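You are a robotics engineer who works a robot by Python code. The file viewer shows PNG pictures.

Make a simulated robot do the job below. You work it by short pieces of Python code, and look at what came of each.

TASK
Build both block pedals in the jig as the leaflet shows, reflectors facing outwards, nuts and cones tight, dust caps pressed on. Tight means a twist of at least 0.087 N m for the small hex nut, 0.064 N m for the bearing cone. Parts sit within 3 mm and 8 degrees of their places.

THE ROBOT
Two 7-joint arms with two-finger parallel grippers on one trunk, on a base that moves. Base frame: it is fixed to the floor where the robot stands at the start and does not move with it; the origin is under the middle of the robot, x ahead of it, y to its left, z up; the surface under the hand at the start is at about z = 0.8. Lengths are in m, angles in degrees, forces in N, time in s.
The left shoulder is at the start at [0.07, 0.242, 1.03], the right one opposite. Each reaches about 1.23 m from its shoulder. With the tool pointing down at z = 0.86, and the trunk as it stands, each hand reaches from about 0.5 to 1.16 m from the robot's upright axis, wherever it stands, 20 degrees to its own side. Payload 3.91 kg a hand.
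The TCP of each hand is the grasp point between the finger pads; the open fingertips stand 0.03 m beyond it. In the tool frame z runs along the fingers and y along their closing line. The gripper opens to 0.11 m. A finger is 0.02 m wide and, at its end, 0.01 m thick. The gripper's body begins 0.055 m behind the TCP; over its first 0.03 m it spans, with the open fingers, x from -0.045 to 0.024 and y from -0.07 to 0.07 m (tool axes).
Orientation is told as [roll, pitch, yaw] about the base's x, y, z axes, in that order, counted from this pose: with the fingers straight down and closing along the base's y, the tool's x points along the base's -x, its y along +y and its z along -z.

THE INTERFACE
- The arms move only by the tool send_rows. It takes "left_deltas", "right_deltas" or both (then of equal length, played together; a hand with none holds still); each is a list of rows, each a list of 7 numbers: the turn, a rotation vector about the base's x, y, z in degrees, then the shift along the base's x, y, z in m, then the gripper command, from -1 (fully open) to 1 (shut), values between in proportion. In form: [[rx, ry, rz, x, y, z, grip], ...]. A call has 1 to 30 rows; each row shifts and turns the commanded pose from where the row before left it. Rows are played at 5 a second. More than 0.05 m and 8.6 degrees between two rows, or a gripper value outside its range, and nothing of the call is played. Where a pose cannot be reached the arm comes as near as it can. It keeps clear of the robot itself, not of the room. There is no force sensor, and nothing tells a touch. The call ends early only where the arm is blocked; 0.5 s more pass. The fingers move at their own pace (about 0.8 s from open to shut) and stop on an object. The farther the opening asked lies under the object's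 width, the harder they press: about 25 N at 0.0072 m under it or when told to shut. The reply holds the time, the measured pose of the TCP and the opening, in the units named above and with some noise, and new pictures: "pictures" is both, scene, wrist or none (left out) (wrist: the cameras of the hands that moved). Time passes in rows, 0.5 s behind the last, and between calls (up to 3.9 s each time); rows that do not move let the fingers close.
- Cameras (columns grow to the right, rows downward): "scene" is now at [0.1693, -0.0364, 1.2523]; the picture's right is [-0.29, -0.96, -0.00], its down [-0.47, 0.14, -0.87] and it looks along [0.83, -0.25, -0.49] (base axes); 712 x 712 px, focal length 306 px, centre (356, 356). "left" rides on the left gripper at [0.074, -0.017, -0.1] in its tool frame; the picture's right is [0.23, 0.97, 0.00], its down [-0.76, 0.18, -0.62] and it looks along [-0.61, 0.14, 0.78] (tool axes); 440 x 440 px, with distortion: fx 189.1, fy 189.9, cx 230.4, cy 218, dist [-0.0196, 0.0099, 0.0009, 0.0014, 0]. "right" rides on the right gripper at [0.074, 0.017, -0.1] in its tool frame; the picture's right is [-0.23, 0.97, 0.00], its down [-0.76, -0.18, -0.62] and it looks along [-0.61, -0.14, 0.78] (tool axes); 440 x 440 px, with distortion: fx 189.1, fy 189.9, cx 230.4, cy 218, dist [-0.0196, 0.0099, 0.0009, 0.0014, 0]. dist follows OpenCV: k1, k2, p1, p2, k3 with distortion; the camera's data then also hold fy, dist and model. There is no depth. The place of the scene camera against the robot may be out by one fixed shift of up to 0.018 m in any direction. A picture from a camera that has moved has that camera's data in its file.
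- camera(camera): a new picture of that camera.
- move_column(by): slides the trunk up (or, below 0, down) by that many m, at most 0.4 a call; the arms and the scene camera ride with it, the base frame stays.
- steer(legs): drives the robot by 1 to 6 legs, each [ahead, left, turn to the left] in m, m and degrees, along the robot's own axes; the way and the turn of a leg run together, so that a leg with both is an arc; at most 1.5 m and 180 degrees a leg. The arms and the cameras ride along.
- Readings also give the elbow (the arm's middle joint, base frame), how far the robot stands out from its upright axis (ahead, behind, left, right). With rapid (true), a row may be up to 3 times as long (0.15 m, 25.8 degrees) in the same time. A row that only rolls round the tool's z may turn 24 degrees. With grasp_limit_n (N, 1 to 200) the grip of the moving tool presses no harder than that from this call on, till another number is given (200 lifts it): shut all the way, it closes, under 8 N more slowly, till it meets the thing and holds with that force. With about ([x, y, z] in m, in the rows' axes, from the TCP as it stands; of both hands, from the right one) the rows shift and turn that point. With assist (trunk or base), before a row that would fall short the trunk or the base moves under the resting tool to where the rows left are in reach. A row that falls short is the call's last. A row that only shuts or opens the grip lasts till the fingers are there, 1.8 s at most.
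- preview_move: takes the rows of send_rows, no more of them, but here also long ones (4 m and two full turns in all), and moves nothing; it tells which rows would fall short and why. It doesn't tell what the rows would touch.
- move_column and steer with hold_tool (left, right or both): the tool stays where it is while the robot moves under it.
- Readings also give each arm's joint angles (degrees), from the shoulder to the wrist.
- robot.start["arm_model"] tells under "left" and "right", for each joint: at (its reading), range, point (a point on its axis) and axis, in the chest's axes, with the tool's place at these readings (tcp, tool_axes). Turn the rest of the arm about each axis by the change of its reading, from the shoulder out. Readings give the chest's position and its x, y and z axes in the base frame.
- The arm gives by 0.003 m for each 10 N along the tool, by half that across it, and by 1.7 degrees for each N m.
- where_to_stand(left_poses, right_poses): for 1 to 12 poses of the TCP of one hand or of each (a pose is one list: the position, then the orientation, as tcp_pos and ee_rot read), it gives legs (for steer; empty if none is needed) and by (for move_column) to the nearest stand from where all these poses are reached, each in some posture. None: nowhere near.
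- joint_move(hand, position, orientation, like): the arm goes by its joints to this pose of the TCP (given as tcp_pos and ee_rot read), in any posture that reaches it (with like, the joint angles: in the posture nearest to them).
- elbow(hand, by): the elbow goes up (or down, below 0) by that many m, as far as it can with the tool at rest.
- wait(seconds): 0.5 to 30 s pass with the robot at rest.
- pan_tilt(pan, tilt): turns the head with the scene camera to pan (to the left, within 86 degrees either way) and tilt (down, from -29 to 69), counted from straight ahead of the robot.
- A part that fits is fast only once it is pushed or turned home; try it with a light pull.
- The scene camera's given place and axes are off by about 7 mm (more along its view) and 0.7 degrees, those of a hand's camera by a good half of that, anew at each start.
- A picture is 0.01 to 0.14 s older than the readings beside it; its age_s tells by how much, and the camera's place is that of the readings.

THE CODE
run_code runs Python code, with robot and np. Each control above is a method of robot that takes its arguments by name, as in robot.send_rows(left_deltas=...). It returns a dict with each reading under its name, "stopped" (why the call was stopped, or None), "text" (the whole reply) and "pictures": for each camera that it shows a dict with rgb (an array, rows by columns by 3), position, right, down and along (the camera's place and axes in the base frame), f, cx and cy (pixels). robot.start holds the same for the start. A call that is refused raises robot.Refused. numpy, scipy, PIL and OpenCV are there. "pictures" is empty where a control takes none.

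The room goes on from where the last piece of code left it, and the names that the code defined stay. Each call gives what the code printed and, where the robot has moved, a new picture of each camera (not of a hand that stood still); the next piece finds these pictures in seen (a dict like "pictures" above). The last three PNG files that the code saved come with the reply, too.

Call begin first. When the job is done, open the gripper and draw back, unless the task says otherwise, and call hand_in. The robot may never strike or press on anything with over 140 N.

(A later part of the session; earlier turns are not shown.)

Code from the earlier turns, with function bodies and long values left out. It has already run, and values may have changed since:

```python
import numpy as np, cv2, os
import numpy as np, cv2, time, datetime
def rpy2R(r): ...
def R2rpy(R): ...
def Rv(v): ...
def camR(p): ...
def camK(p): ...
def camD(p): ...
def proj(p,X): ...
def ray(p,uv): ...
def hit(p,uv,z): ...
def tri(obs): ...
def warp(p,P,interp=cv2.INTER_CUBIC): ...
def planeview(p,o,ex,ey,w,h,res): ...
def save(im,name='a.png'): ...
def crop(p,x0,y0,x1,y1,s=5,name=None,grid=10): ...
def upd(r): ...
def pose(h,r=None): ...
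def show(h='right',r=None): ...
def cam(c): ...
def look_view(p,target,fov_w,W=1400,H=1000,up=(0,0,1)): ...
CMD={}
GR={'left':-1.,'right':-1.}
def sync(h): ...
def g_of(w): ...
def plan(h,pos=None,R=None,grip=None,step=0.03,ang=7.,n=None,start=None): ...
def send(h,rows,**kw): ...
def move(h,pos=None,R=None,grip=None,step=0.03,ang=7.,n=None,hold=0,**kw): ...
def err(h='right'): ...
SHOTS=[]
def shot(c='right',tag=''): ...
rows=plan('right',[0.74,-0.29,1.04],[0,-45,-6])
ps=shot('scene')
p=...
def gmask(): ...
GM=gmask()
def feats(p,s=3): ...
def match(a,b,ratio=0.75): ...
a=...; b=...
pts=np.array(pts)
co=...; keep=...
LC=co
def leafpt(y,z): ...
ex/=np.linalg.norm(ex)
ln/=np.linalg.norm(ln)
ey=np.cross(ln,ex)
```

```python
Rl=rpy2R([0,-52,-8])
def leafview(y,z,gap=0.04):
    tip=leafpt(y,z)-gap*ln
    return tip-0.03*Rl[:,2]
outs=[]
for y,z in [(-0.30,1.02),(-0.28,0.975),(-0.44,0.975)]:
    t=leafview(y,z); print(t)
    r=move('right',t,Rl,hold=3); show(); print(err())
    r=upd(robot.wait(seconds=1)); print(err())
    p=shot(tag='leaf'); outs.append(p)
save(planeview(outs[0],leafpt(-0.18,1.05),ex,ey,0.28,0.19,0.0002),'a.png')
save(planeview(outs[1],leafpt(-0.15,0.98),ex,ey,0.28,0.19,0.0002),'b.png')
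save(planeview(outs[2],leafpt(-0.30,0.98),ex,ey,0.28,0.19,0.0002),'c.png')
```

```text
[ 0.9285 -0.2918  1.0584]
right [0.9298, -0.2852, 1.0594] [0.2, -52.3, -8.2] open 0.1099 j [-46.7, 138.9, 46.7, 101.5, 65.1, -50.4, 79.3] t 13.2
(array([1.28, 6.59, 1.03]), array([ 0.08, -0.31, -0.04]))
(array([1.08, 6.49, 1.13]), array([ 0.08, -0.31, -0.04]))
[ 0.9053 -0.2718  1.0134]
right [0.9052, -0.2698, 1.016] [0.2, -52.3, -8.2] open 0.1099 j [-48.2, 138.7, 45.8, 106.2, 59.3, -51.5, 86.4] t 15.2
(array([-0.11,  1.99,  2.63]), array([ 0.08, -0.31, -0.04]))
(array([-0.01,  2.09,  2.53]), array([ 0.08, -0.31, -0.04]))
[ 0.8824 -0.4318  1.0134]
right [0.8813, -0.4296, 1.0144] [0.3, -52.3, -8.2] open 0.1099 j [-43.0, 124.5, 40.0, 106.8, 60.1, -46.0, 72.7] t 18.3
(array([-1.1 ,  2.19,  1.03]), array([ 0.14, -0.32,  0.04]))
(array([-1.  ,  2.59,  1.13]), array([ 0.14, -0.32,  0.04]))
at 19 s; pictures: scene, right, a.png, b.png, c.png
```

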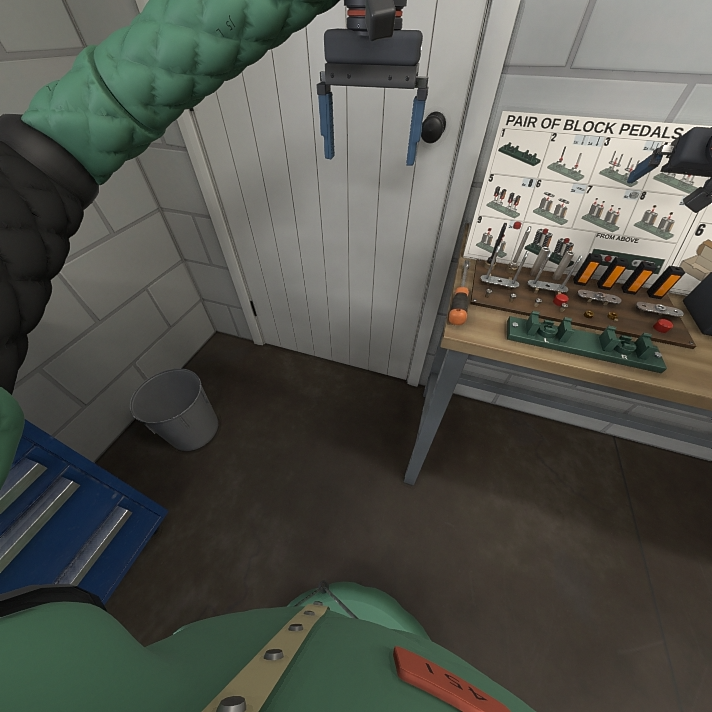

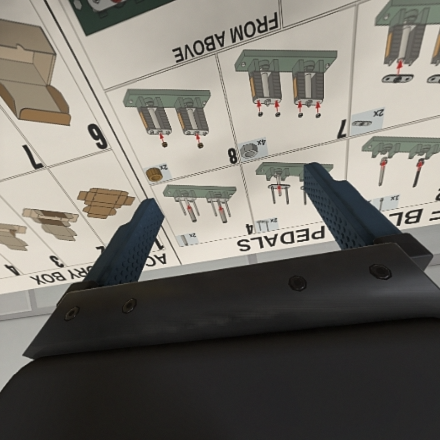

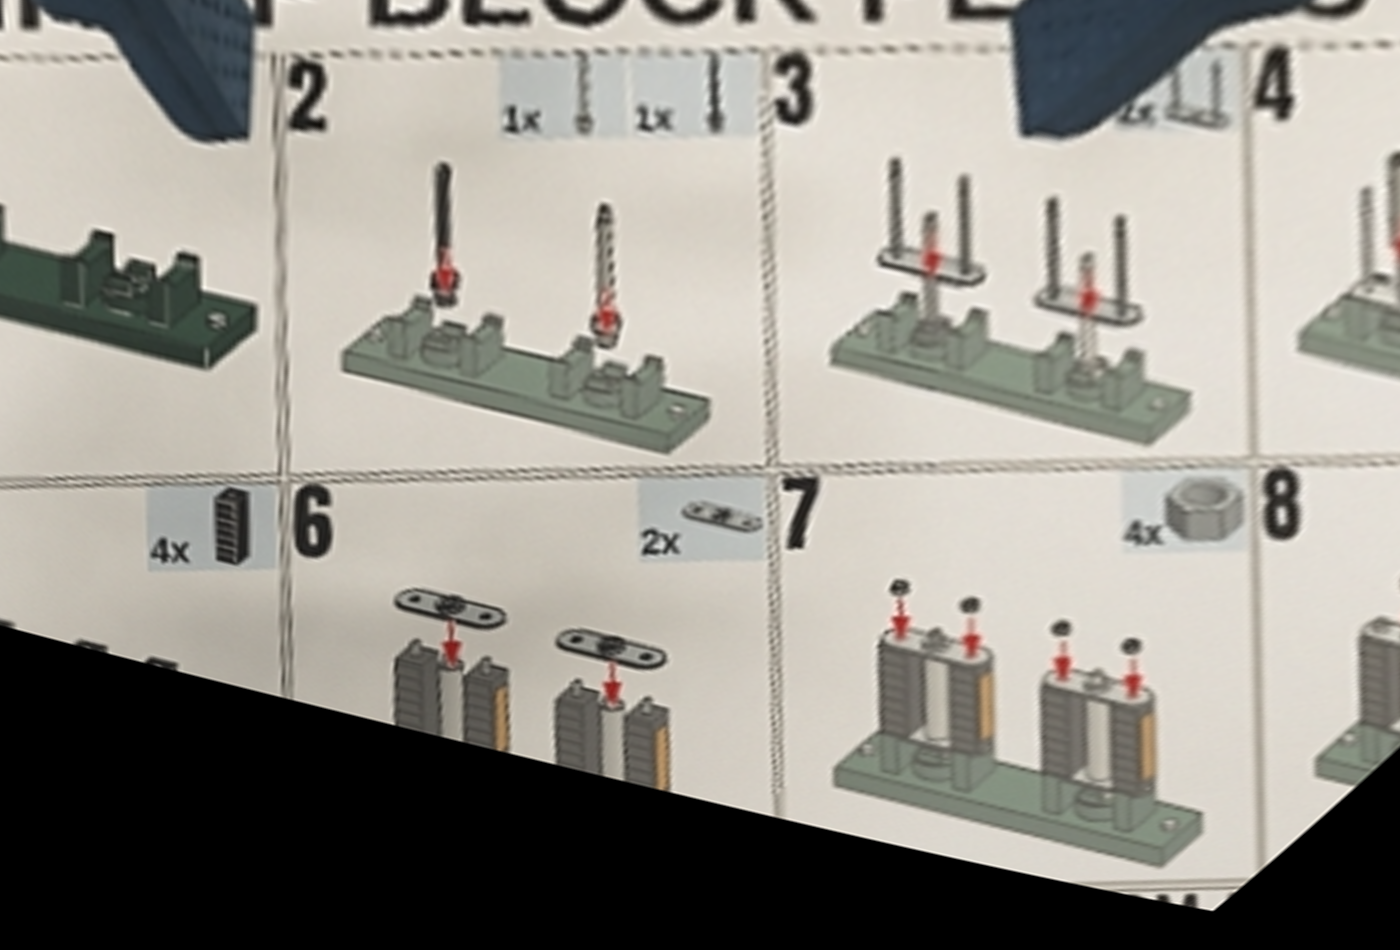

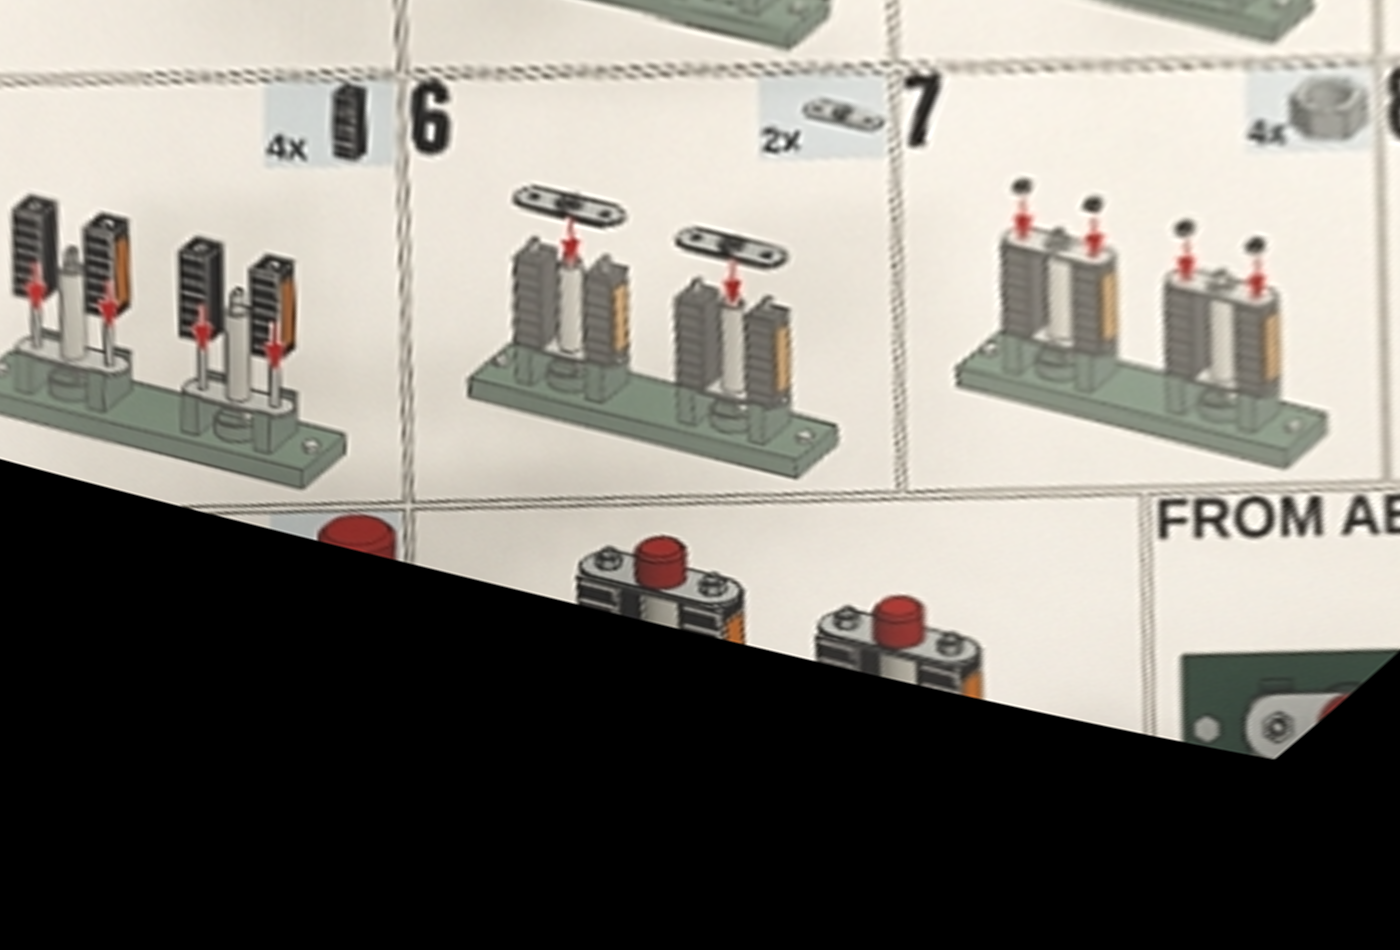

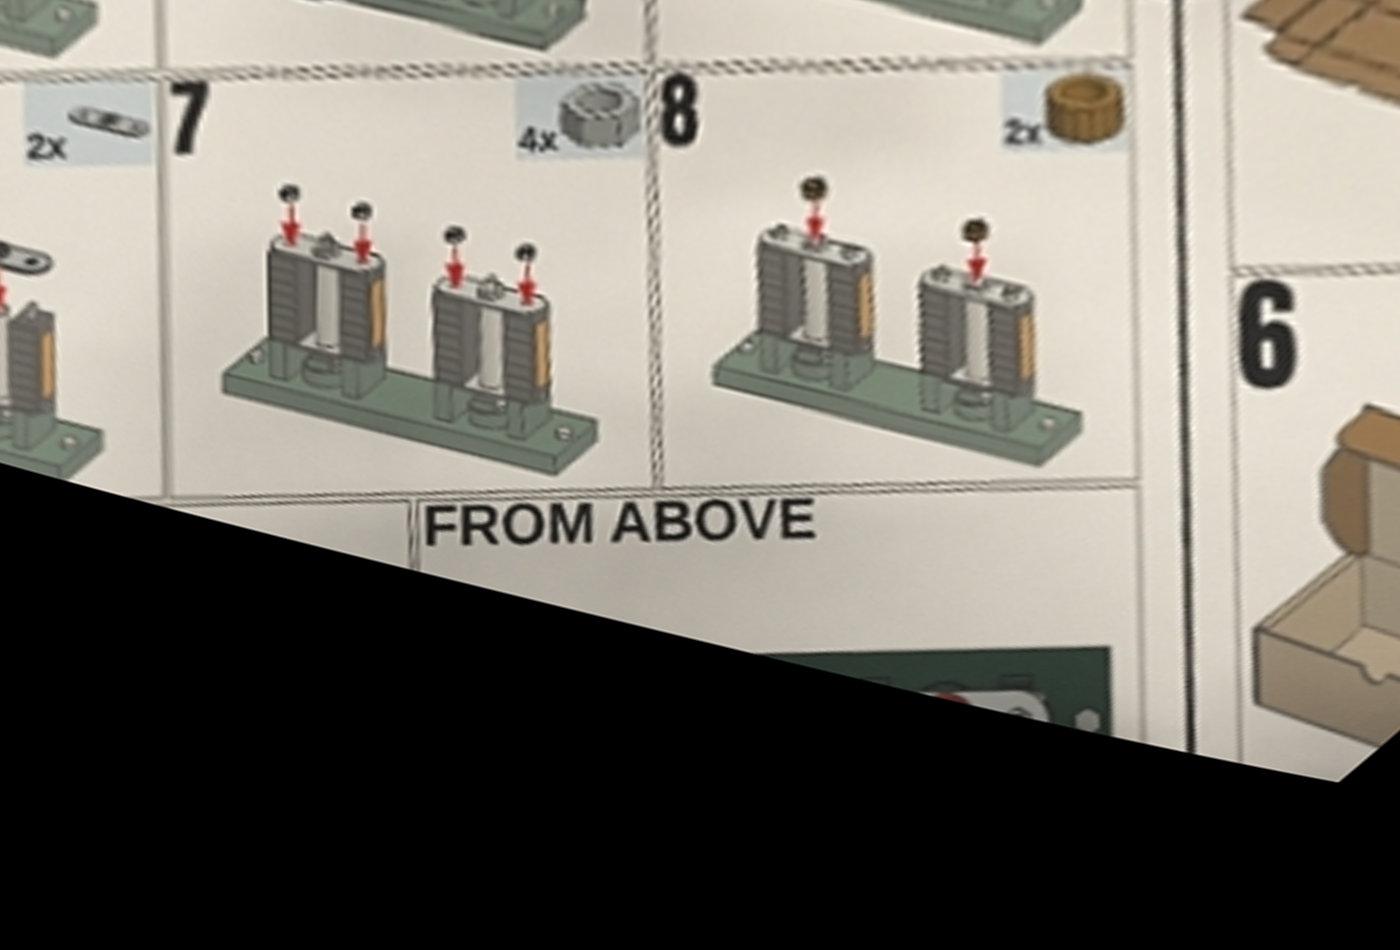

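```python
move('right',[0.80,-0.40,1.03],[0,-40,-8]); print(err())
move('right',[0.68,-0.32,1.0],[0,0,-8],hold=2); show(); print(err())
for d in [(0,0,0),(0,0,0),(1,0,0),(1,0,0),(1,0,0),(-1,0,0),(-1,0,0),(-1,0,0),(0,1,0),(0,1,0),(0,1,0),(0,-1,0),(0,-1,0),(0,-1,0),(0,0,-1),(0,0,-1),(0,0,-1),(0,0,1),(0,0,1),(0,0,1),(10,0,0),(-10,0,0),(0,10,0),(0,-10,0),(0,0,10),(0,0,-10)]:
    r=move('right',CMD['right'][0]+np.array(d)/1000,hold=2); print(d,r['right_tcp_pos'],err(),r['chest position'])
```

```text
(array([-0.5, -0.3,  2.2]), array([-0.12, -0.29, -0.06]))
right [0.6791, -0.3174, 1.0023] [0.0, 0.0, -8.0] open 0.1099 j [-37.7, 128.2, 43.3, 114.5, 116.0, -77.0, 55.2] t 22.1
(array([-0.9,  2.6,  2.3]), array([0., 0., 0.]))
(0, 0, 0) [0.6794, -0.3175, 1.0022] (array([-0.6,  2.5,  2.2]), array([-0.01, -0.1 ,  0.  ])) [0.009, -0.0016, 1.0292]
(0, 0, 0) [0.6794, -0.3175, 1.0022] (array([-0.6,  2.5,  2.2]), array([-0.01, -0.1 ,  0.  ])) [0.009, -0.0016, 1.0292]
(1, 0, 0) [0.6794, -0.318, 1.0032] (array([-1.6,  2. ,  3.2]), array([-0.01, -0.1 , -0.1 ])) [0.009, -0.0016, 1.0292]
(1, 0, 0) [0.6812, -0.3186, 1.0036] (array([-0.8,  1.4,  3.6]), array([-0.01, -0.1 , -0.1 ])) [0.0091, -0.0016, 1.0292]
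(1, 0, 0) [0.6814, -0.3191, 1.0018] (array([-1.6,  0.9,  1.8]), array([-0.01, -0.1 ,  0.  ])) [0.009, -0.0016, 1.0292]
(-1, 0, 0) [0.681, -0.3177, 1.0017] (array([-1. ,  2.3,  1.7]), array([-0.01, -0.1 ,  0.  ])) [0.0089, -0.0016, 1.0292]
(-1, 0, 0) [0.6788, -0.3181, 1.0034] (array([-2.2,  1.9,  3.4]), array([-0.01, -0.1 ,  0.  ])) [0.0089, -0.0016, 1.0292]
(-1, 0, 0) [0.6797, -0.3188, 1.0019] (array([-0.3,  1.2,  1.9]), array([-0.01, -0.1 ,  0.  ])) [0.009, -0.0016, 1.0292]
(0, 1, 0) [0.6776, -0.3171, 1.0026] (array([-2.4,  1.9,  2.6]), array([-0.01, -0.1 ,  0.  ])) [0.009, -0.0016, 1.0292]
(0, 1, 0) [0.6778, -0.3158, 1.0021] (array([-2.2,  2.2,  2.1]), array([-0.01, -0.1 , -0.1 ])) [0.009, -0.0016, 1.0292]
(0, 1, 0) [0.6795, -0.3151, 1.0014] (array([-0.5,  1.9,  1.4]), array([-0.01, -0.1 , -0.1 ])) [0.0091, -0.0015, 1.0292]
(0, -1, 0) [0.6783, -0.3172, 1.0022] (array([-1.7,  0.8,  2.2]), array([-0.01, -0.1 , -0.1 ])) [0.009, -0.0016, 1.0292]
(0, -1, 0) [0.6782, -0.3169, 1.0019] (array([-1.8,  2.1,  1.9]), array([-0.01, -0.1 ,  0.  ])) [0.009, -0.0016, 1.0292]
(0, -1, 0) [0.6791, -0.3191, 1.002] (array([-0.9,  0.9,  2. ]), array([-0.01, -0.1 ,  0.  ])) [0.009, -0.0016, 1.0292]
(0, 0, -1) [0.6778, -0.3187, 1.0008] (array([-2.2,  1.3,  1.8]), array([-0.01, -0.1 ,  0.  ])) [0.009, -0.0016, 1.0292]
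(0, 0, -1) [0.6791, -0.3177, 1.0014] (array([-0.9,  2.3,  3.4]), array([-0.01, -0.1 ,  0.  ])) [0.009, -0.0016, 1.0292]
(0, 0, -1) [0.6789, -0.3179, 1.0004] (array([-1.1,  2.1,  3.4]), array([-0.01, -0.1 ,  0.  ])) [0.009, -0.0016, 1.0292]
(0, 0, 1) [0.6789, -0.3179, 1.0004] (array([-1.1,  2.1,  2.4]), array([-0.01, -0.1 ,  0.  ])) [0.009, -0.0016, 1.0292]
(0, 0, 1) [0.6789, -0.318, 1.0008] (array([-1.1,  2. ,  1.8]), array([-0.01, -0.1 ,  0.  ])) [0.009, -0.0016, 1.0292]
(0, 0, 1) [0.6789, -0.3188, 1.0027] (array([-1.1,  1.2,  2.7]), array([-0.01, -0.1 ,  0.  ])) [0.009, -0.0016, 1.0292]
(10, 0, 0) [0.6901, -0.3198, 1.0032] (array([0.1, 0.2, 3.2]), array([-0.01, -0.1 , -0.1 ])) [0.0089, -0.0017, 1.0293]
(-10, 0, 0) [0.6801, -0.3175, 1.0026] (array([0.1, 2.5, 2.6]), array([-0.01, -0.1 ,  0.  ])) [0.0091, -0.0015, 1.0292]
(0, 10, 0) [0.6795, -0.3069, 1.0009] (array([-0.5,  3.1,  0.9]), array([-0.01, -0.1 ,  0.  ])) [0.009, -0.0016, 1.0292]
(0, -10, 0) [0.679, -0.318, 1.0019] (array([-1. ,  2. ,  1.9]), array([-0.01, -0.1 ,  0.  ])) [0.0091, -0.0013, 1.0292]
(0, 0, 10) [0.6812, -0.3185, 1.0119] (array([1.2, 1.5, 1.9]), array([-0.01, -0.1 , -0.1 ])) [0.0089, -0.0014, 1.0292]
(0, 0, -10) [0.679, -0.3187, 1.002] (array([-1. ,  1.3,  2. ]), array([0., 0., 0.])) [0.0091, -0.0016, 1.0292]
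at 41 s; pictures: scene, right
```

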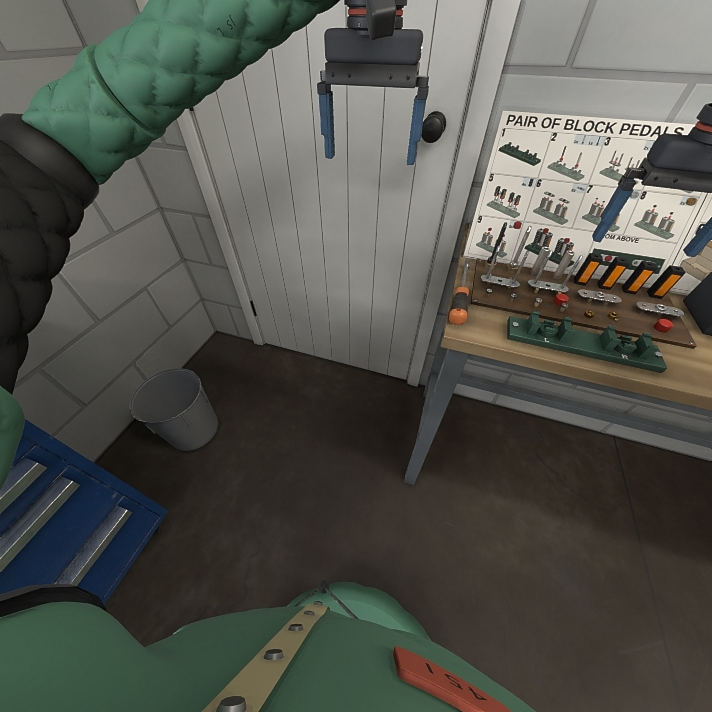

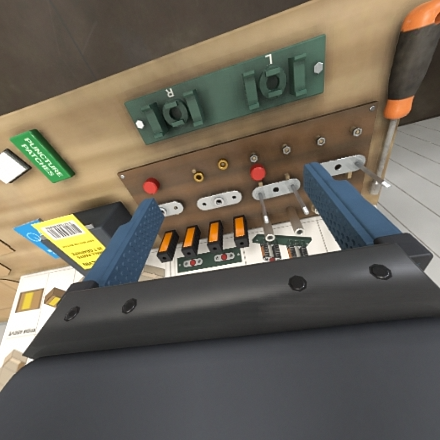

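```python
move('right',[0.68,-0.32,0.94],[0,0,-8],hold=3)
T=[shot(tag='t')]
for d in [(0,0,0),(1,0,0),(1,0,0),(1,0,0),(-1,0,0),(-1,0,0),(-1,0,0),(0,1,0),(0,1,0),(0,1,0),(0,-1,0),(0,-1,0),(0,-1,0),(0,0,-1),(0,0,-1),(0,0,1),(0,0,1),(0.3,0,0),(0.3,0,0),(-0.6,0,0)]:
    r=move('right',CMD['right'][0]+np.array(d)/1000,hold=2); T.append(shot(tag='t'))
g0=cv2.cvtColor(T[0]['rgb'],cv2.COLOR_RGB2GRAY)
m=GM.copy(); m[200:]=0
c=cv2.goodFeaturesToTrack(g0,150,0.02,5,mask=cv2.erode(m,np.ones((15,15))))
X0=hit(T[0],c[:,0],0.785)
for t in T:
    g=cv2.cvtColor(t['rgb'],cv2.COLOR_RGB2GRAY)
    c2,st,_=cv2.calcOpticalFlowPyrLK(g0,g,c,None,winSize=(13,13),maxLevel=1,criteria=(3,50,1e-3))
    from scipy.optimize import least_squares
    def f(d):
        q=dict(T[0]); q['position']=T[0]['position']+d/1000
        return (proj(q,X0)-c2[:,0]).ravel()
    so=least_squares(f,np.zeros(3),loss='soft_l1',f_scale=0.1)
    print('cmd',np.round((t['cmd']['right'][0]-T[0]['cmd']['right'][0])*1000,2),'vis',np.round(so.x,2),'read',np.round((t['right_pose'][0]-T[0]['right_pose'][0])*1000,2),'campos',np.round((t['position']-T[0]['position'])*1000,2),t['along'])
```

```text
cmd [0. 0. 0.] vis [-0.  0.  0.] read [0. 0. 0.] campos [0. 0. 0.] [ 0.5819 -0.2284 -0.7805]
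cmd [0. 0. 0.] vis [-0.05  0.07  0.28] read [-0.1  0.1  0.2] campos [-0.2  0.   0.2] [ 0.5822 -0.2284 -0.7803]
cmd [1. 0. 0.] vis [0.87 1.44 0.56] read [ 0.5  1.8 -0.6] campos [ 0.2  2.3 -0.1] [ 0.582  -0.2284 -0.7804]
cmd [2. 0. 0.] vis [0.76 1.34 0.51] read [ 0.4  1.8 -0.6] campos [ 0.1  2.2 -0.1] [ 0.5821 -0.2283 -0.7804]
cmd [3. 0. 0.] vis [ 2.85  2.9  -0.44] read [ 1.5  3.4 -1.1] campos [2.5 3.3 0.3] [ 0.5834 -0.2279 -0.7796]
cmd [2. 0. 0.] vis [ 1.26  2.47 -1.27] read [-0.7  2.1 -1. ] campos [ 1.1  2.3 -0.6] [ 0.5833 -0.2273 -0.7799]
cmd [1. 0. 0.] vis [ 0.95  3.53 -1.  ] read [-0.7  4.5 -1.4] campos [ 0.8  4.1 -0.2] [ 0.5817 -0.2273 -0.781 ]
cmd [0. 0. 0.] vis [-0.38  3.19 -1.88] read [-0.5  3.1 -1.5] campos [-0.1  3.1 -1.3] [ 0.5829 -0.2263 -0.7804]
cmd [0. 1. 0.] vis [-0.37  3.19 -1.87] read [-0.4  3.1 -1.5] campos [-0.1  3.1 -1.3] [ 0.5829 -0.2263 -0.7804]
cmd [0. 2. 0.] vis [ 0.45  4.45 -1.68] read [-0.8  2.9 -1.2] campos [ 0.2  4.7 -2. ] [ 0.5834 -0.2264 -0.7799]
cmd [0. 3. 0.] vis [-0.2   6.11 -1.32] read [-1.4  5.8 -1.9] campos [ 0.2  5.1 -0.8] [ 0.5825 -0.2277 -0.7803]
cmd [0. 2. 0.] vis [-0.13  6.02 -1.31] read [-1.4  5.8 -1.9] campos [ 0.3  5.  -0.8] [ 0.5825 -0.2278 -0.7803]
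cmd [0. 1. 0.] vis [-0.24  4.53 -1.88] read [-1.   3.6 -3.1] campos [-0.6  4.8 -0.6] [ 0.5828 -0.2277 -0.7801]
cmd [0. 0. 0.] vis [-0.3   4.46 -1.66] read [-1.1  3.6 -3. ] campos [-0.6  4.7 -0.5] [ 0.5828 -0.2277 -0.7801]
cmd [ 0.  0. -1.] vis [-0.12  3.11 -3.85] read [-0.4  2.1 -3.4] campos [-0.9  2.9 -2.8] [ 0.5824 -0.2279 -0.7804]
cmd [ 0.  0. -2.] vis [-0.41  3.1  -4.7 ] read [-1.7  3.1 -4.5] campos [ 0.4  3.2 -3.5] [ 0.5835 -0.2254 -0.7802]
cmd [ 0.  0. -1.] vis [-0.51  2.98 -3.17] read [-2.7  2.2 -1.9] campos [-0.1  3.4 -1.8] [ 0.5816 -0.228  -0.7808]
cmd [0. 0. 0.] vis [-0.51  2.85 -1.8 ] read [-1.   3.  -2.9] campos [-0.3  2.7 -2.6] [ 0.5827 -0.2271 -0.7803]
cmd [0.3 0.  0. ] vis [-0.63  2.87 -1.7 ] read [-1.   3.  -2.9] campos [-0.3  2.7 -2.6] [ 0.5827 -0.2271 -0.7803]
cmd [0.6 0.  0. ] vis [-0.53  2.86 -1.8 ] read [-1.   3.1 -2.9] campos [-0.3  2.7 -2.6] [ 0.5827 -0.2271 -0.7803]
cmd [-0.  0.  0.] vis [-0.7   2.87 -1.69] read [-1.   3.1 -2.9] campos [-0.4  2.7 -2.6] [ 0.5827 -0.2271 -0.7803]
at 57 s; pictures: scene, right
```

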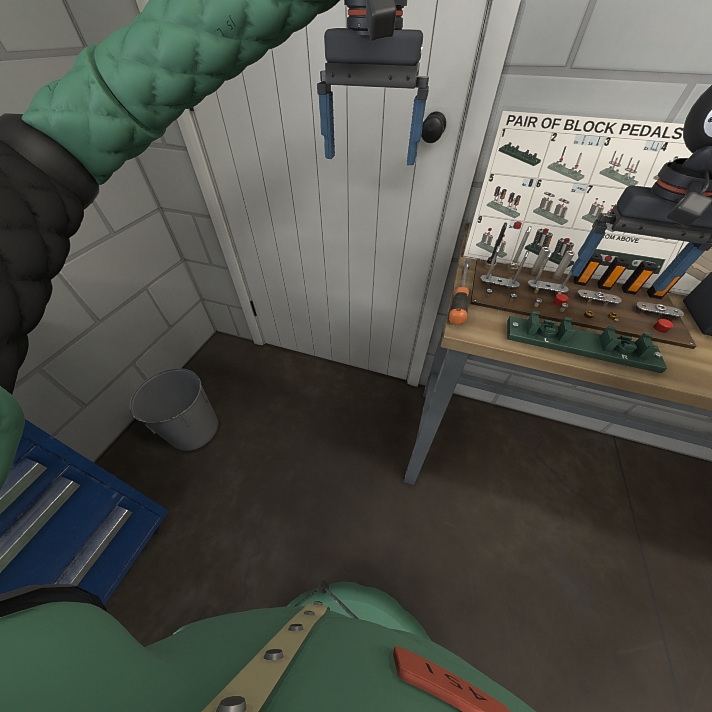

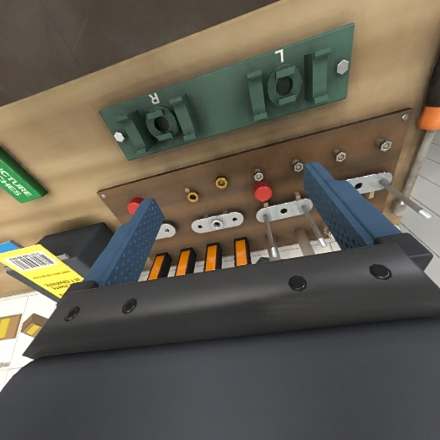

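```python
def yaw_now(h='right'):
    return YAW[h]
YAW={'right':-8.}
def goto(pos,yaw=None,grip=None,step=0.03,hold=2,ang=20.,n=None,h='right',**kw):
    """tool straight down; yaw is tracked without wrapping"""
    p0,Ra=CMD[h]; pos=p0 if pos is None else np.array(pos,float)
    dy=0 if yaw is None else yaw-YAW[h]; d=pos-p0
    a=ang if np.linalg.norm(d)<1e-7 else 8.
    n=n or max(1,int(np.ceil(np.linalg.norm(d)/step-1e-6)),int(np.ceil(abs(dy)/min(a,ang)-1e-6)))
    g=GR[h] if grip is None else grip
    rows=[[0,0,dy/n,*(d/n),g]]*n+[[0]*6+[g]]*hold
    r=send(h,rows,**kw); YAW[h]+=dy; return r
SV=[]
for pos,yaw in [((0.70,-0.24,0.97),-8),((0.78,-0.24,0.97),-8),((0.78,-0.34,0.97),-8),((0.76,-0.46,0.97),-8),((0.68,-0.44,0.95),-8),((0.70,-0.40,0.97),-50),((0.72,-0.38,0.97),-98),((0.74,-0.28,0.97),-98),((0.68,-0.28,0.97),-50)]:
    goto(pos,yaw); p=shot(tag='survey'); SV.append(p); show()
save(np.vstack([np.hstack([q['rgb'][:300] for q in SV[i:i+3]]) for i in (0,3,6)]))
```

```text
right [0.7008, -0.2379, 0.9708] [0.0, -0.1, -8.1] open 0.1099 j [-43.4, 136.6, 46.0, 113.3, 116.8, -71.3, 60.8] t 58.1
right [0.7799, -0.2371, 0.9727] [0.0, 0.0, -8.1] open 0.1099 j [-47.9, 141.3, 46.8, 102.1, 118.9, -71.8, 54.6] t 59.3
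right [0.7808, -0.3377, 0.971] [0.0, 0.0, -8.1] open 0.1099 j [-45.9, 133.6, 43.8, 101.1, 116.3, -74.5, 47.3] t 60.8
right [0.7576, -0.458, 0.9727] [0.0, -0.1, -8.0] open 0.1099 j [-41.9, 123.8, 40.0, 100.5, 112.6, -78.7, 39.1] t 62.3
right [0.6784, -0.4361, 0.951] [0.0, -0.1, -8.0] open 0.1099 j [-37.6, 117.7, 38.3, 112.7, 108.5, -79.1, 46.4] t 63.5
right [0.6985, -0.399, 0.9706] [-0.3, -0.1, -50.0] open 0.1099 j [-36.1, 124.8, 35.9, 111.0, 113.7, -75.6, 88.8] t 65.2
right [0.7182, -0.3783, 0.9729] [-0.1, -0.1, -98.1] open 0.1099 j [-34.4, 131.4, 31.0, 108.6, 119.2, -70.4, 134.7] t 67.0
right [0.7382, -0.2783, 0.9736] [-0.1, -0.1, -98.0] open 0.1099 j [-41.2, 138.1, 39.8, 107.7, 120.2, -69.6, 142.5] t 68.5
right [0.6805, -0.2775, 0.9725] [0.0, 0.0, -50.2] open 0.1099 j [-41.4, 131.3, 44.7, 115.8, 115.1, -73.3, 101.3] t 70.3
at 70 s; pictures: scene, right, a.png
```

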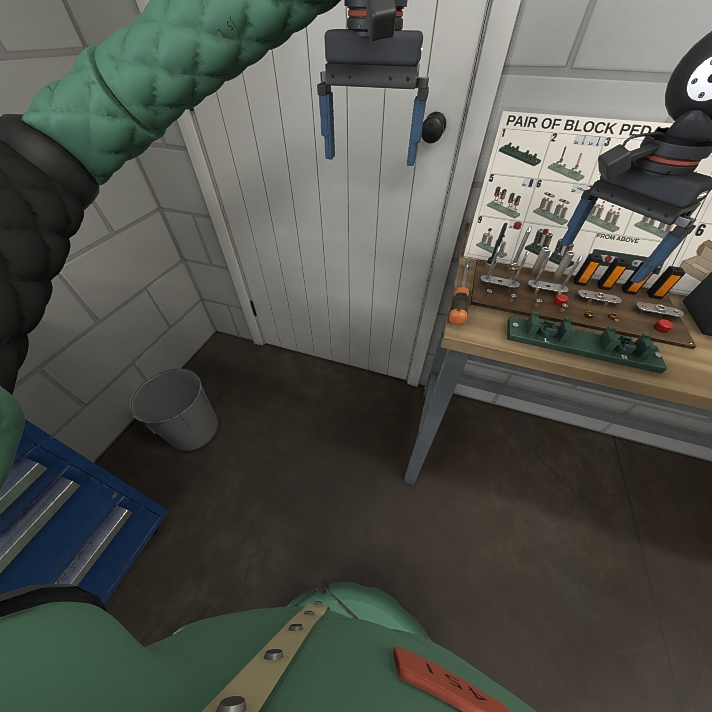

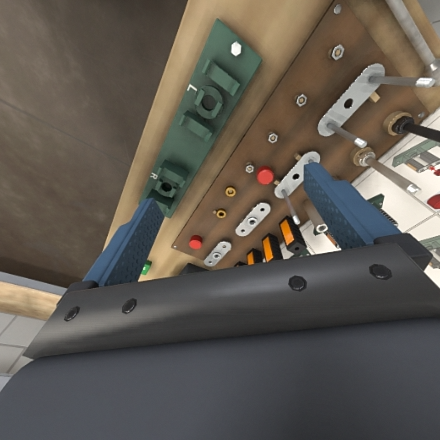

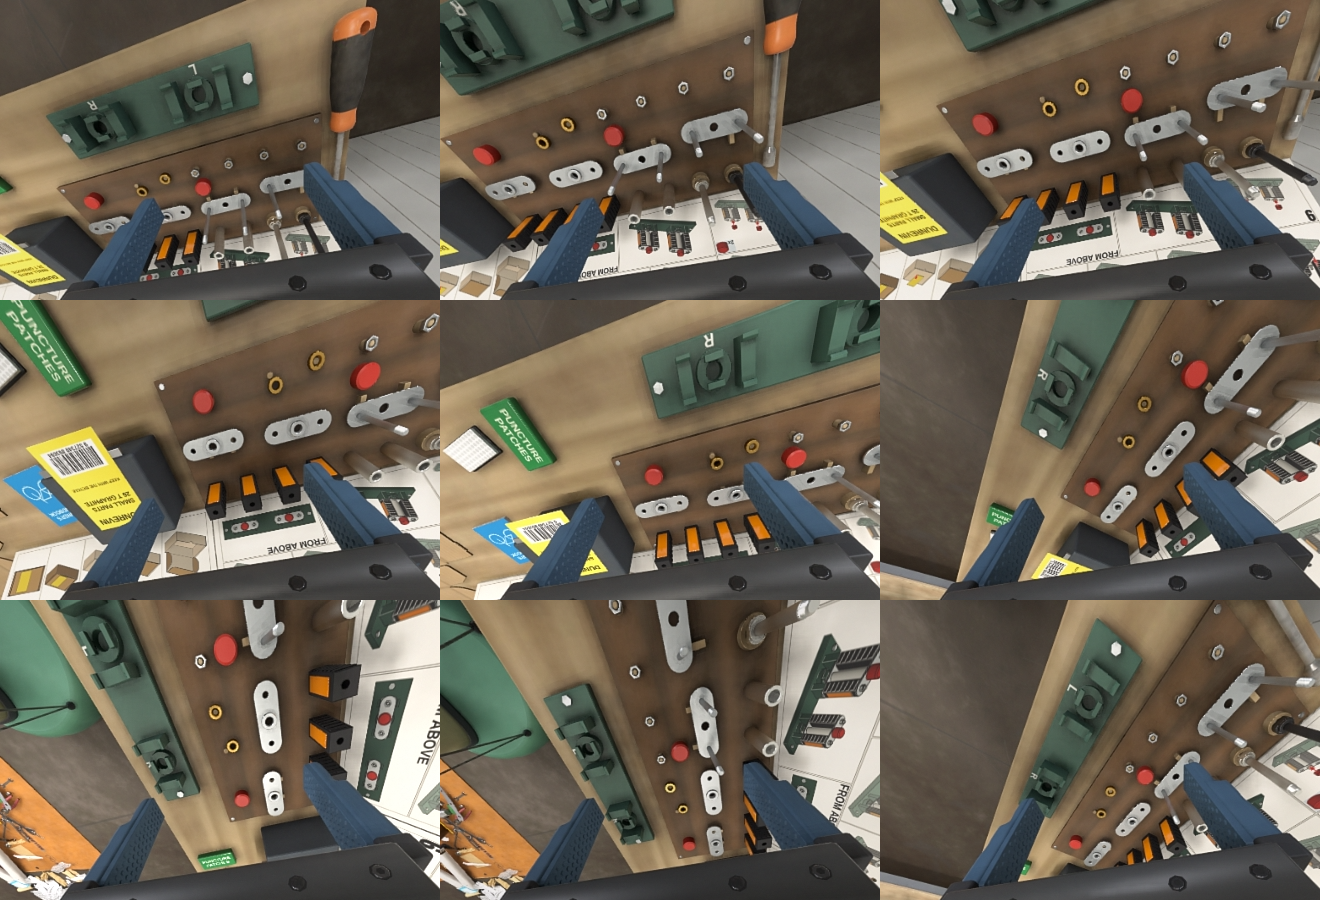

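```python
n0=len(SV)
for pos,yaw in [((0.68,-0.30,0.97),-8),((0.70,-0.30,0.97),35),((0.72,-0.30,0.97),82),((0.72,-0.40,0.97),82),((0.70,-0.36,0.97),125),((0.70,-0.34,0.97),172),((0.66,-0.32,0.95),172),((0.66,-0.34,0.95),125),((0.68,-0.32,0.95),82)]:
    goto(pos,yaw); p=shot(tag='survey'); SV.append(p); show()
save(np.vstack([np.hstack([q['rgb'][:300] for q in SV[n0+i:n0+i+3]]) for i in (0,3,6)]))
```

```text
right [0.678, -0.2967, 0.9725] [-0.2, 0.1, -7.9] open 0.1099 j [-44.6, 127.3, 49.3, 115.9, 112.0, -77.6, 59.2] t 72.0
right [0.6989, -0.2985, 0.9716] [0.0, -0.1, 34.8] open 0.1099 j [-49.1, 126.8, 54.2, 113.2, 110.5, -79.8, 15.9] t 73.7
right [0.7185, -0.2991, 0.9712] [0.0, -0.2, 81.8] open 0.1099 j [-50.5, 128.0, 54.9, 110.5, 110.7, -79.8, -32.2] t 75.4
right [0.7191, -0.3978, 0.971] [0.0, -0.3, 82.1] open 0.1099 j [-49.0, 120.2, 53.2, 108.2, 108.2, -83.6, -41.1] t 77.1
right [0.6975, -0.3592, 0.9704] [-0.1, -0.2, 125.1] open 0.1099 j [-48.3, 121.6, 53.0, 112.1, 108.9, -82.1, -79.4] t 78.9
right [0.6999, -0.3393, 0.9726] [-0.4, -0.3, 171.9] open 0.1099 j [-48.6, 123.3, 53.7, 112.2, 109.9, -81.7, -124.8] t 80.9
right [0.6587, -0.3215, 0.9512] [-0.4, -0.3, 171.8] open 0.1099 j [-47.7, 121.8, 52.4, 118.7, 108.5, -79.8, -120.1] t 81.9
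right [0.6586, -0.3386, 0.9515] [-0.1, -0.2, 124.9] open 0.1099 j [-44.3, 121.6, 48.1, 118.4, 109.0, -78.6, -75.3] t 83.6
right [0.6788, -0.3175, 0.9511] [0.0, -0.2, 81.7] open 0.1099 j [-43.3, 126.4, 45.0, 116.0, 111.4, -74.9, -32.7] t 85.3
at 85 s; pictures: scene, right, a.png
```

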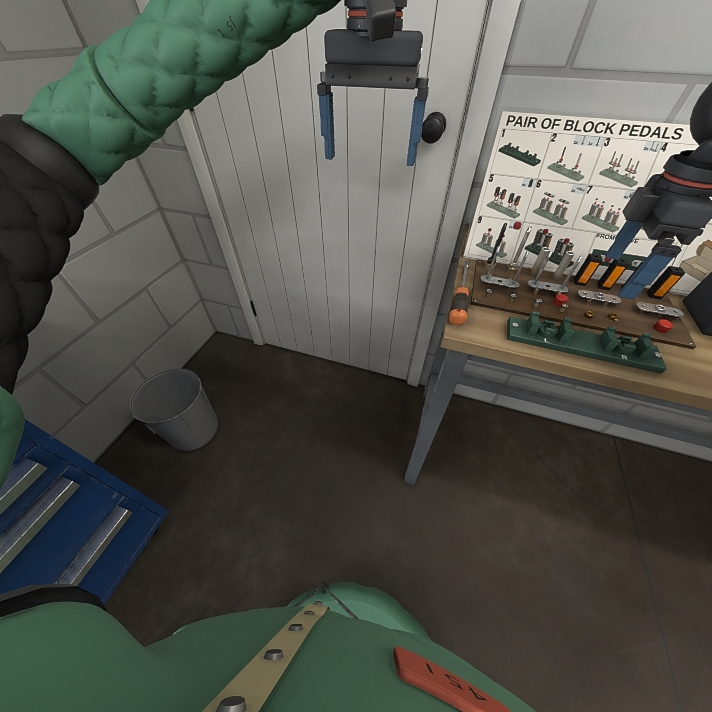

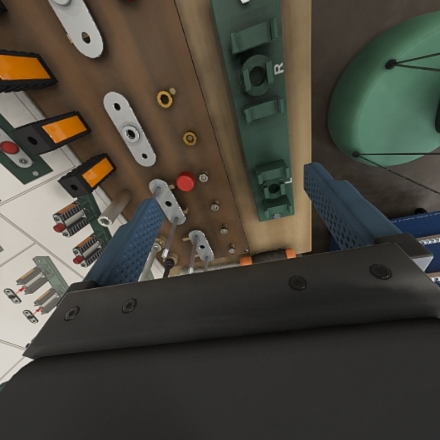

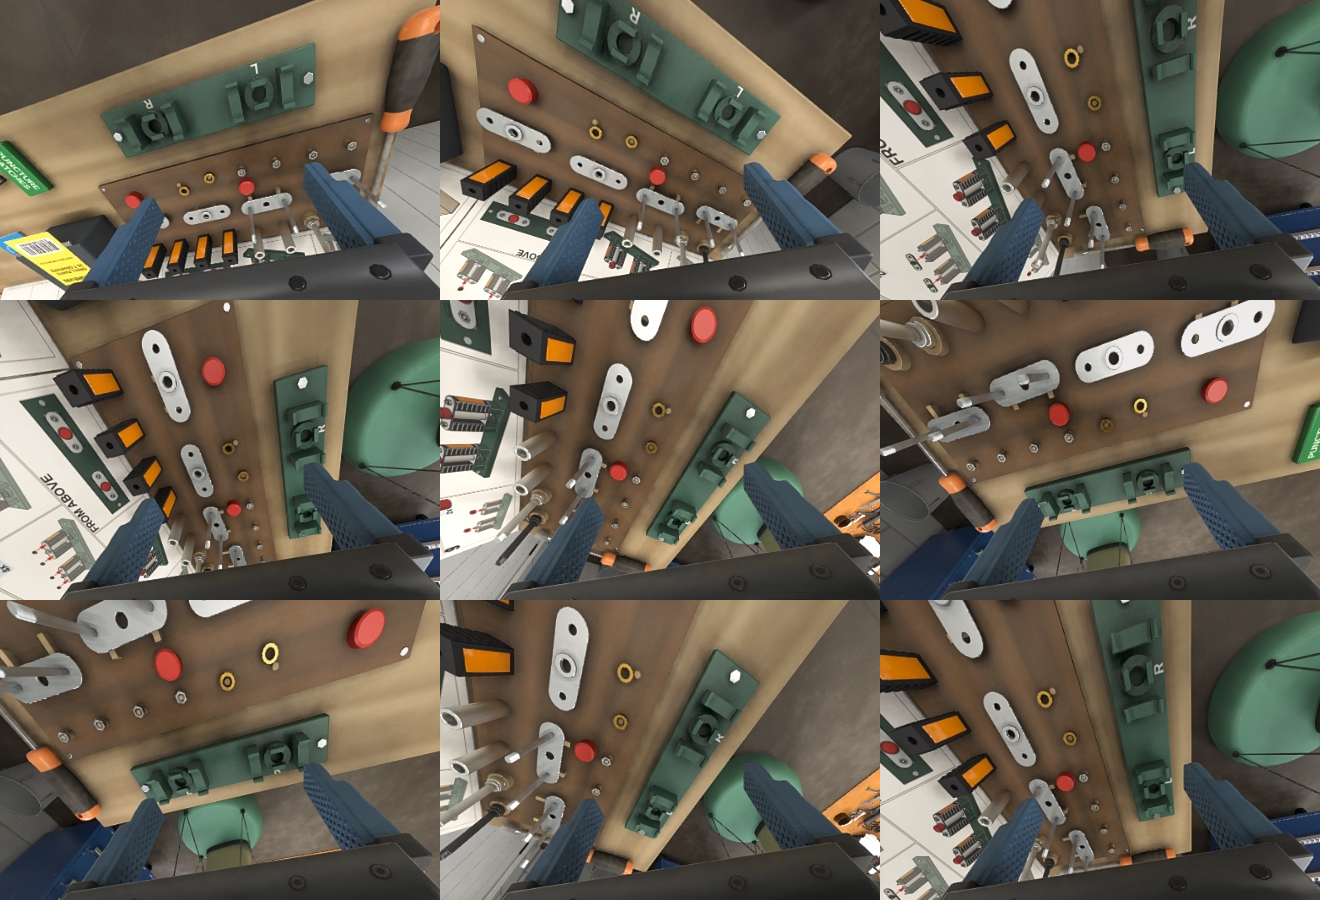

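```python
print(os.cpu_count())
t0=time.time()
VIEWS=[q for q in SHOTS if q['cam']=='right' and q['tag']!='t']+[T[-1]]
ca,sa=np.cos(np.radians(-8)),np.sin(np.radians(-8))
EU=np.array([ca,sa,0]); EV=np.array([-sa,ca,0])
PL={'leaf':(leafpt(-0.13,1.08),ex,ey,0.62,0.33,0.0005),
    'tab':(np.array([0.92,-0.10,0.785]),-EV,-EU,0.68,0.36,0.0005)}
def rect(p,name):
    o,e1,e2,w,h,res=PL[name]
    u,v=np.meshgrid(np.arange(int(w/res))*res,np.arange(int(h/res))*res)
    P=o+u[...,None]*e1+v[...,None]*e2
    uv=proj(p,P.reshape(-1,3)).reshape(*u.shape,2).astype(np.float32)
    c=(P-p['position'])@camR(p)
    ok=(c[...,2]>0.03)&(np.abs(c[...,0]/c[...,2])<1.4)&(np.abs(c[...,1]/c[...,2])<1.4)
    im=cv2.remap(p['rgb'],uv[...,0],uv[...,1],cv2.INTER_CUBIC)
    m=(cv2.remap(GM,uv[...,0],uv[...,1],cv2.INTER_NEAREST)>0)&ok
    J=np.stack([np.gradient(uv,axis=1),np.gradient(uv,axis=0)],-1)
    fro=(J**2).sum((-1,-2)); det=np.abs(J[...,0,0]*J[...,1,1]-J[...,0,1]*J[...,1,0])
    smin=np.sqrt(np.maximum((fro-np.sqrt(np.maximum(fro**2-4*det**2,0)))/2,0))
    m&=smin>0.22
    return im,m.astype(np.uint8)*255,uv
S=cv2.SIFT_create(contrastThreshold=0.02,enable_precise_upscale=True)
for p in VIEWS:
    p['F']={}
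    for name in PL:
        im,m,uv=rect(p,name); m=cv2.erode(m,np.ones((15,15)))
        g=cv2.GaussianBlur(cv2.cvtColor(im,cv2.COLOR_RGB2GRAY),(0,0),1.0)
        k=S.detect(g,m); seenk={}
        for x in k:
            if 4<x.size<30: x.angle=0; seenk[(round(x.pt[0],1),round(x.pt[1],1))]=x
        k,d=S.compute(g,list(seenk.values()))
        if not len(k): continue
        xy=np.array([x.pt for x in k]); o,e1,e2,w,h,res=PL[name]
        X=o+xy[:,:1]*res*e1+xy[:,1:]*res*e2
        p['F'][name]=(X,proj(p,X),d,np.array([x.size for x in k]))
    print(p['id'],{n:len(v[0]) for n,v in p['F'].items()},end='; ')
print(time.time()-t0)
save(np.vstack([rect(SV[2],'tab')[0],rect(SV[9],'tab')[0]]))
```

```text
2
0 {'leaf': 194, 'tab': 274}; code13:19: RuntimeWarning: overflow encountered in square
  fro=(J**2).sum((-1,-2)); det=np.abs(J[...,0,0]*J[...,1,1]-J[...,0,1]*J[...,1,0])
numpy/_core/_methods.py:51: RuntimeWarning: overflow encountered in reduce
  return umr_sum(a, axis, dtype, out, keepdims, initial, where)
code13:19: RuntimeWarning: overflow encountered in multiply
  fro=(J**2).sum((-1,-2)); det=np.abs(J[...,0,0]*J[...,1,1]-J[...,0,1]*J[...,1,0])
code13:19: RuntimeWarning: invalid value encountered in subtract
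  fro=(J**2).sum((-1,-2)); det=np.abs(J[...,0,0]*J[...,1,1]-J[...,0,1]*J[...,1,0])
code13:20: RuntimeWarning: overflow encountered in square
  smin=np.sqrt(np.maximum((fro-np.sqrt(np.maximum(fro**2-4*det**2,0)))/2,0))
code13:20: RuntimeWarning: overflow encountered in multiply
  smin=np.sqrt(np.maximum((fro-np.sqrt(np.maximum(fro**2-4*det**2,0)))/2,0))
code13:20: RuntimeWarning: invalid value encountered in subtract
  smin=np.sqrt(np.maximum((fro-np.sqrt(np.maximum(fro**2-4*det**2,0)))/2,0))
1 {'leaf': 1166, 'tab': 130}; 3 {'leaf': 1000, 'tab': 15}; 4 {'leaf': 1135, 'tab': 30}; 5 {'leaf': 1109, 'tab': 31}; 6 {'leaf': 499}; 7 {'leaf': 623}; 8 {'leaf': 624}; 30 {'leaf': 136, 'tab': 242}; 31 {'leaf': 221, 'tab': 244}; 32 {'leaf': 366, 'tab': 278}; 33 {'leaf': 319, 'tab': 390}; 34 {'leaf': 132, 'tab': 370}; 35 {'leaf': 117, 'tab': 204}; 36 {'leaf': 133, 'tab': 255}; 37 {'leaf': 136, 'tab': 219}; 38 {'leaf': 97, 'tab': 315}; 39 {'leaf': 113, 'tab': 264}; 40 {'leaf': 258, 'tab': 244}; 41 {'leaf': 186, 'tab': 218}; 42 {'leaf': 181, 'tab': 156}; 43 {'leaf': 170, 'tab': 209}; 44 {'leaf': 11, 'tab': 352}; 45 {'tab': 277}; 46 {'leaf': 83, 'tab': 217}; 47 {'leaf': 159, 'tab': 212}; 29 {'leaf': 60, 'tab': 307}; 28.086453437805176
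at 85 s; pictures: a.png
```

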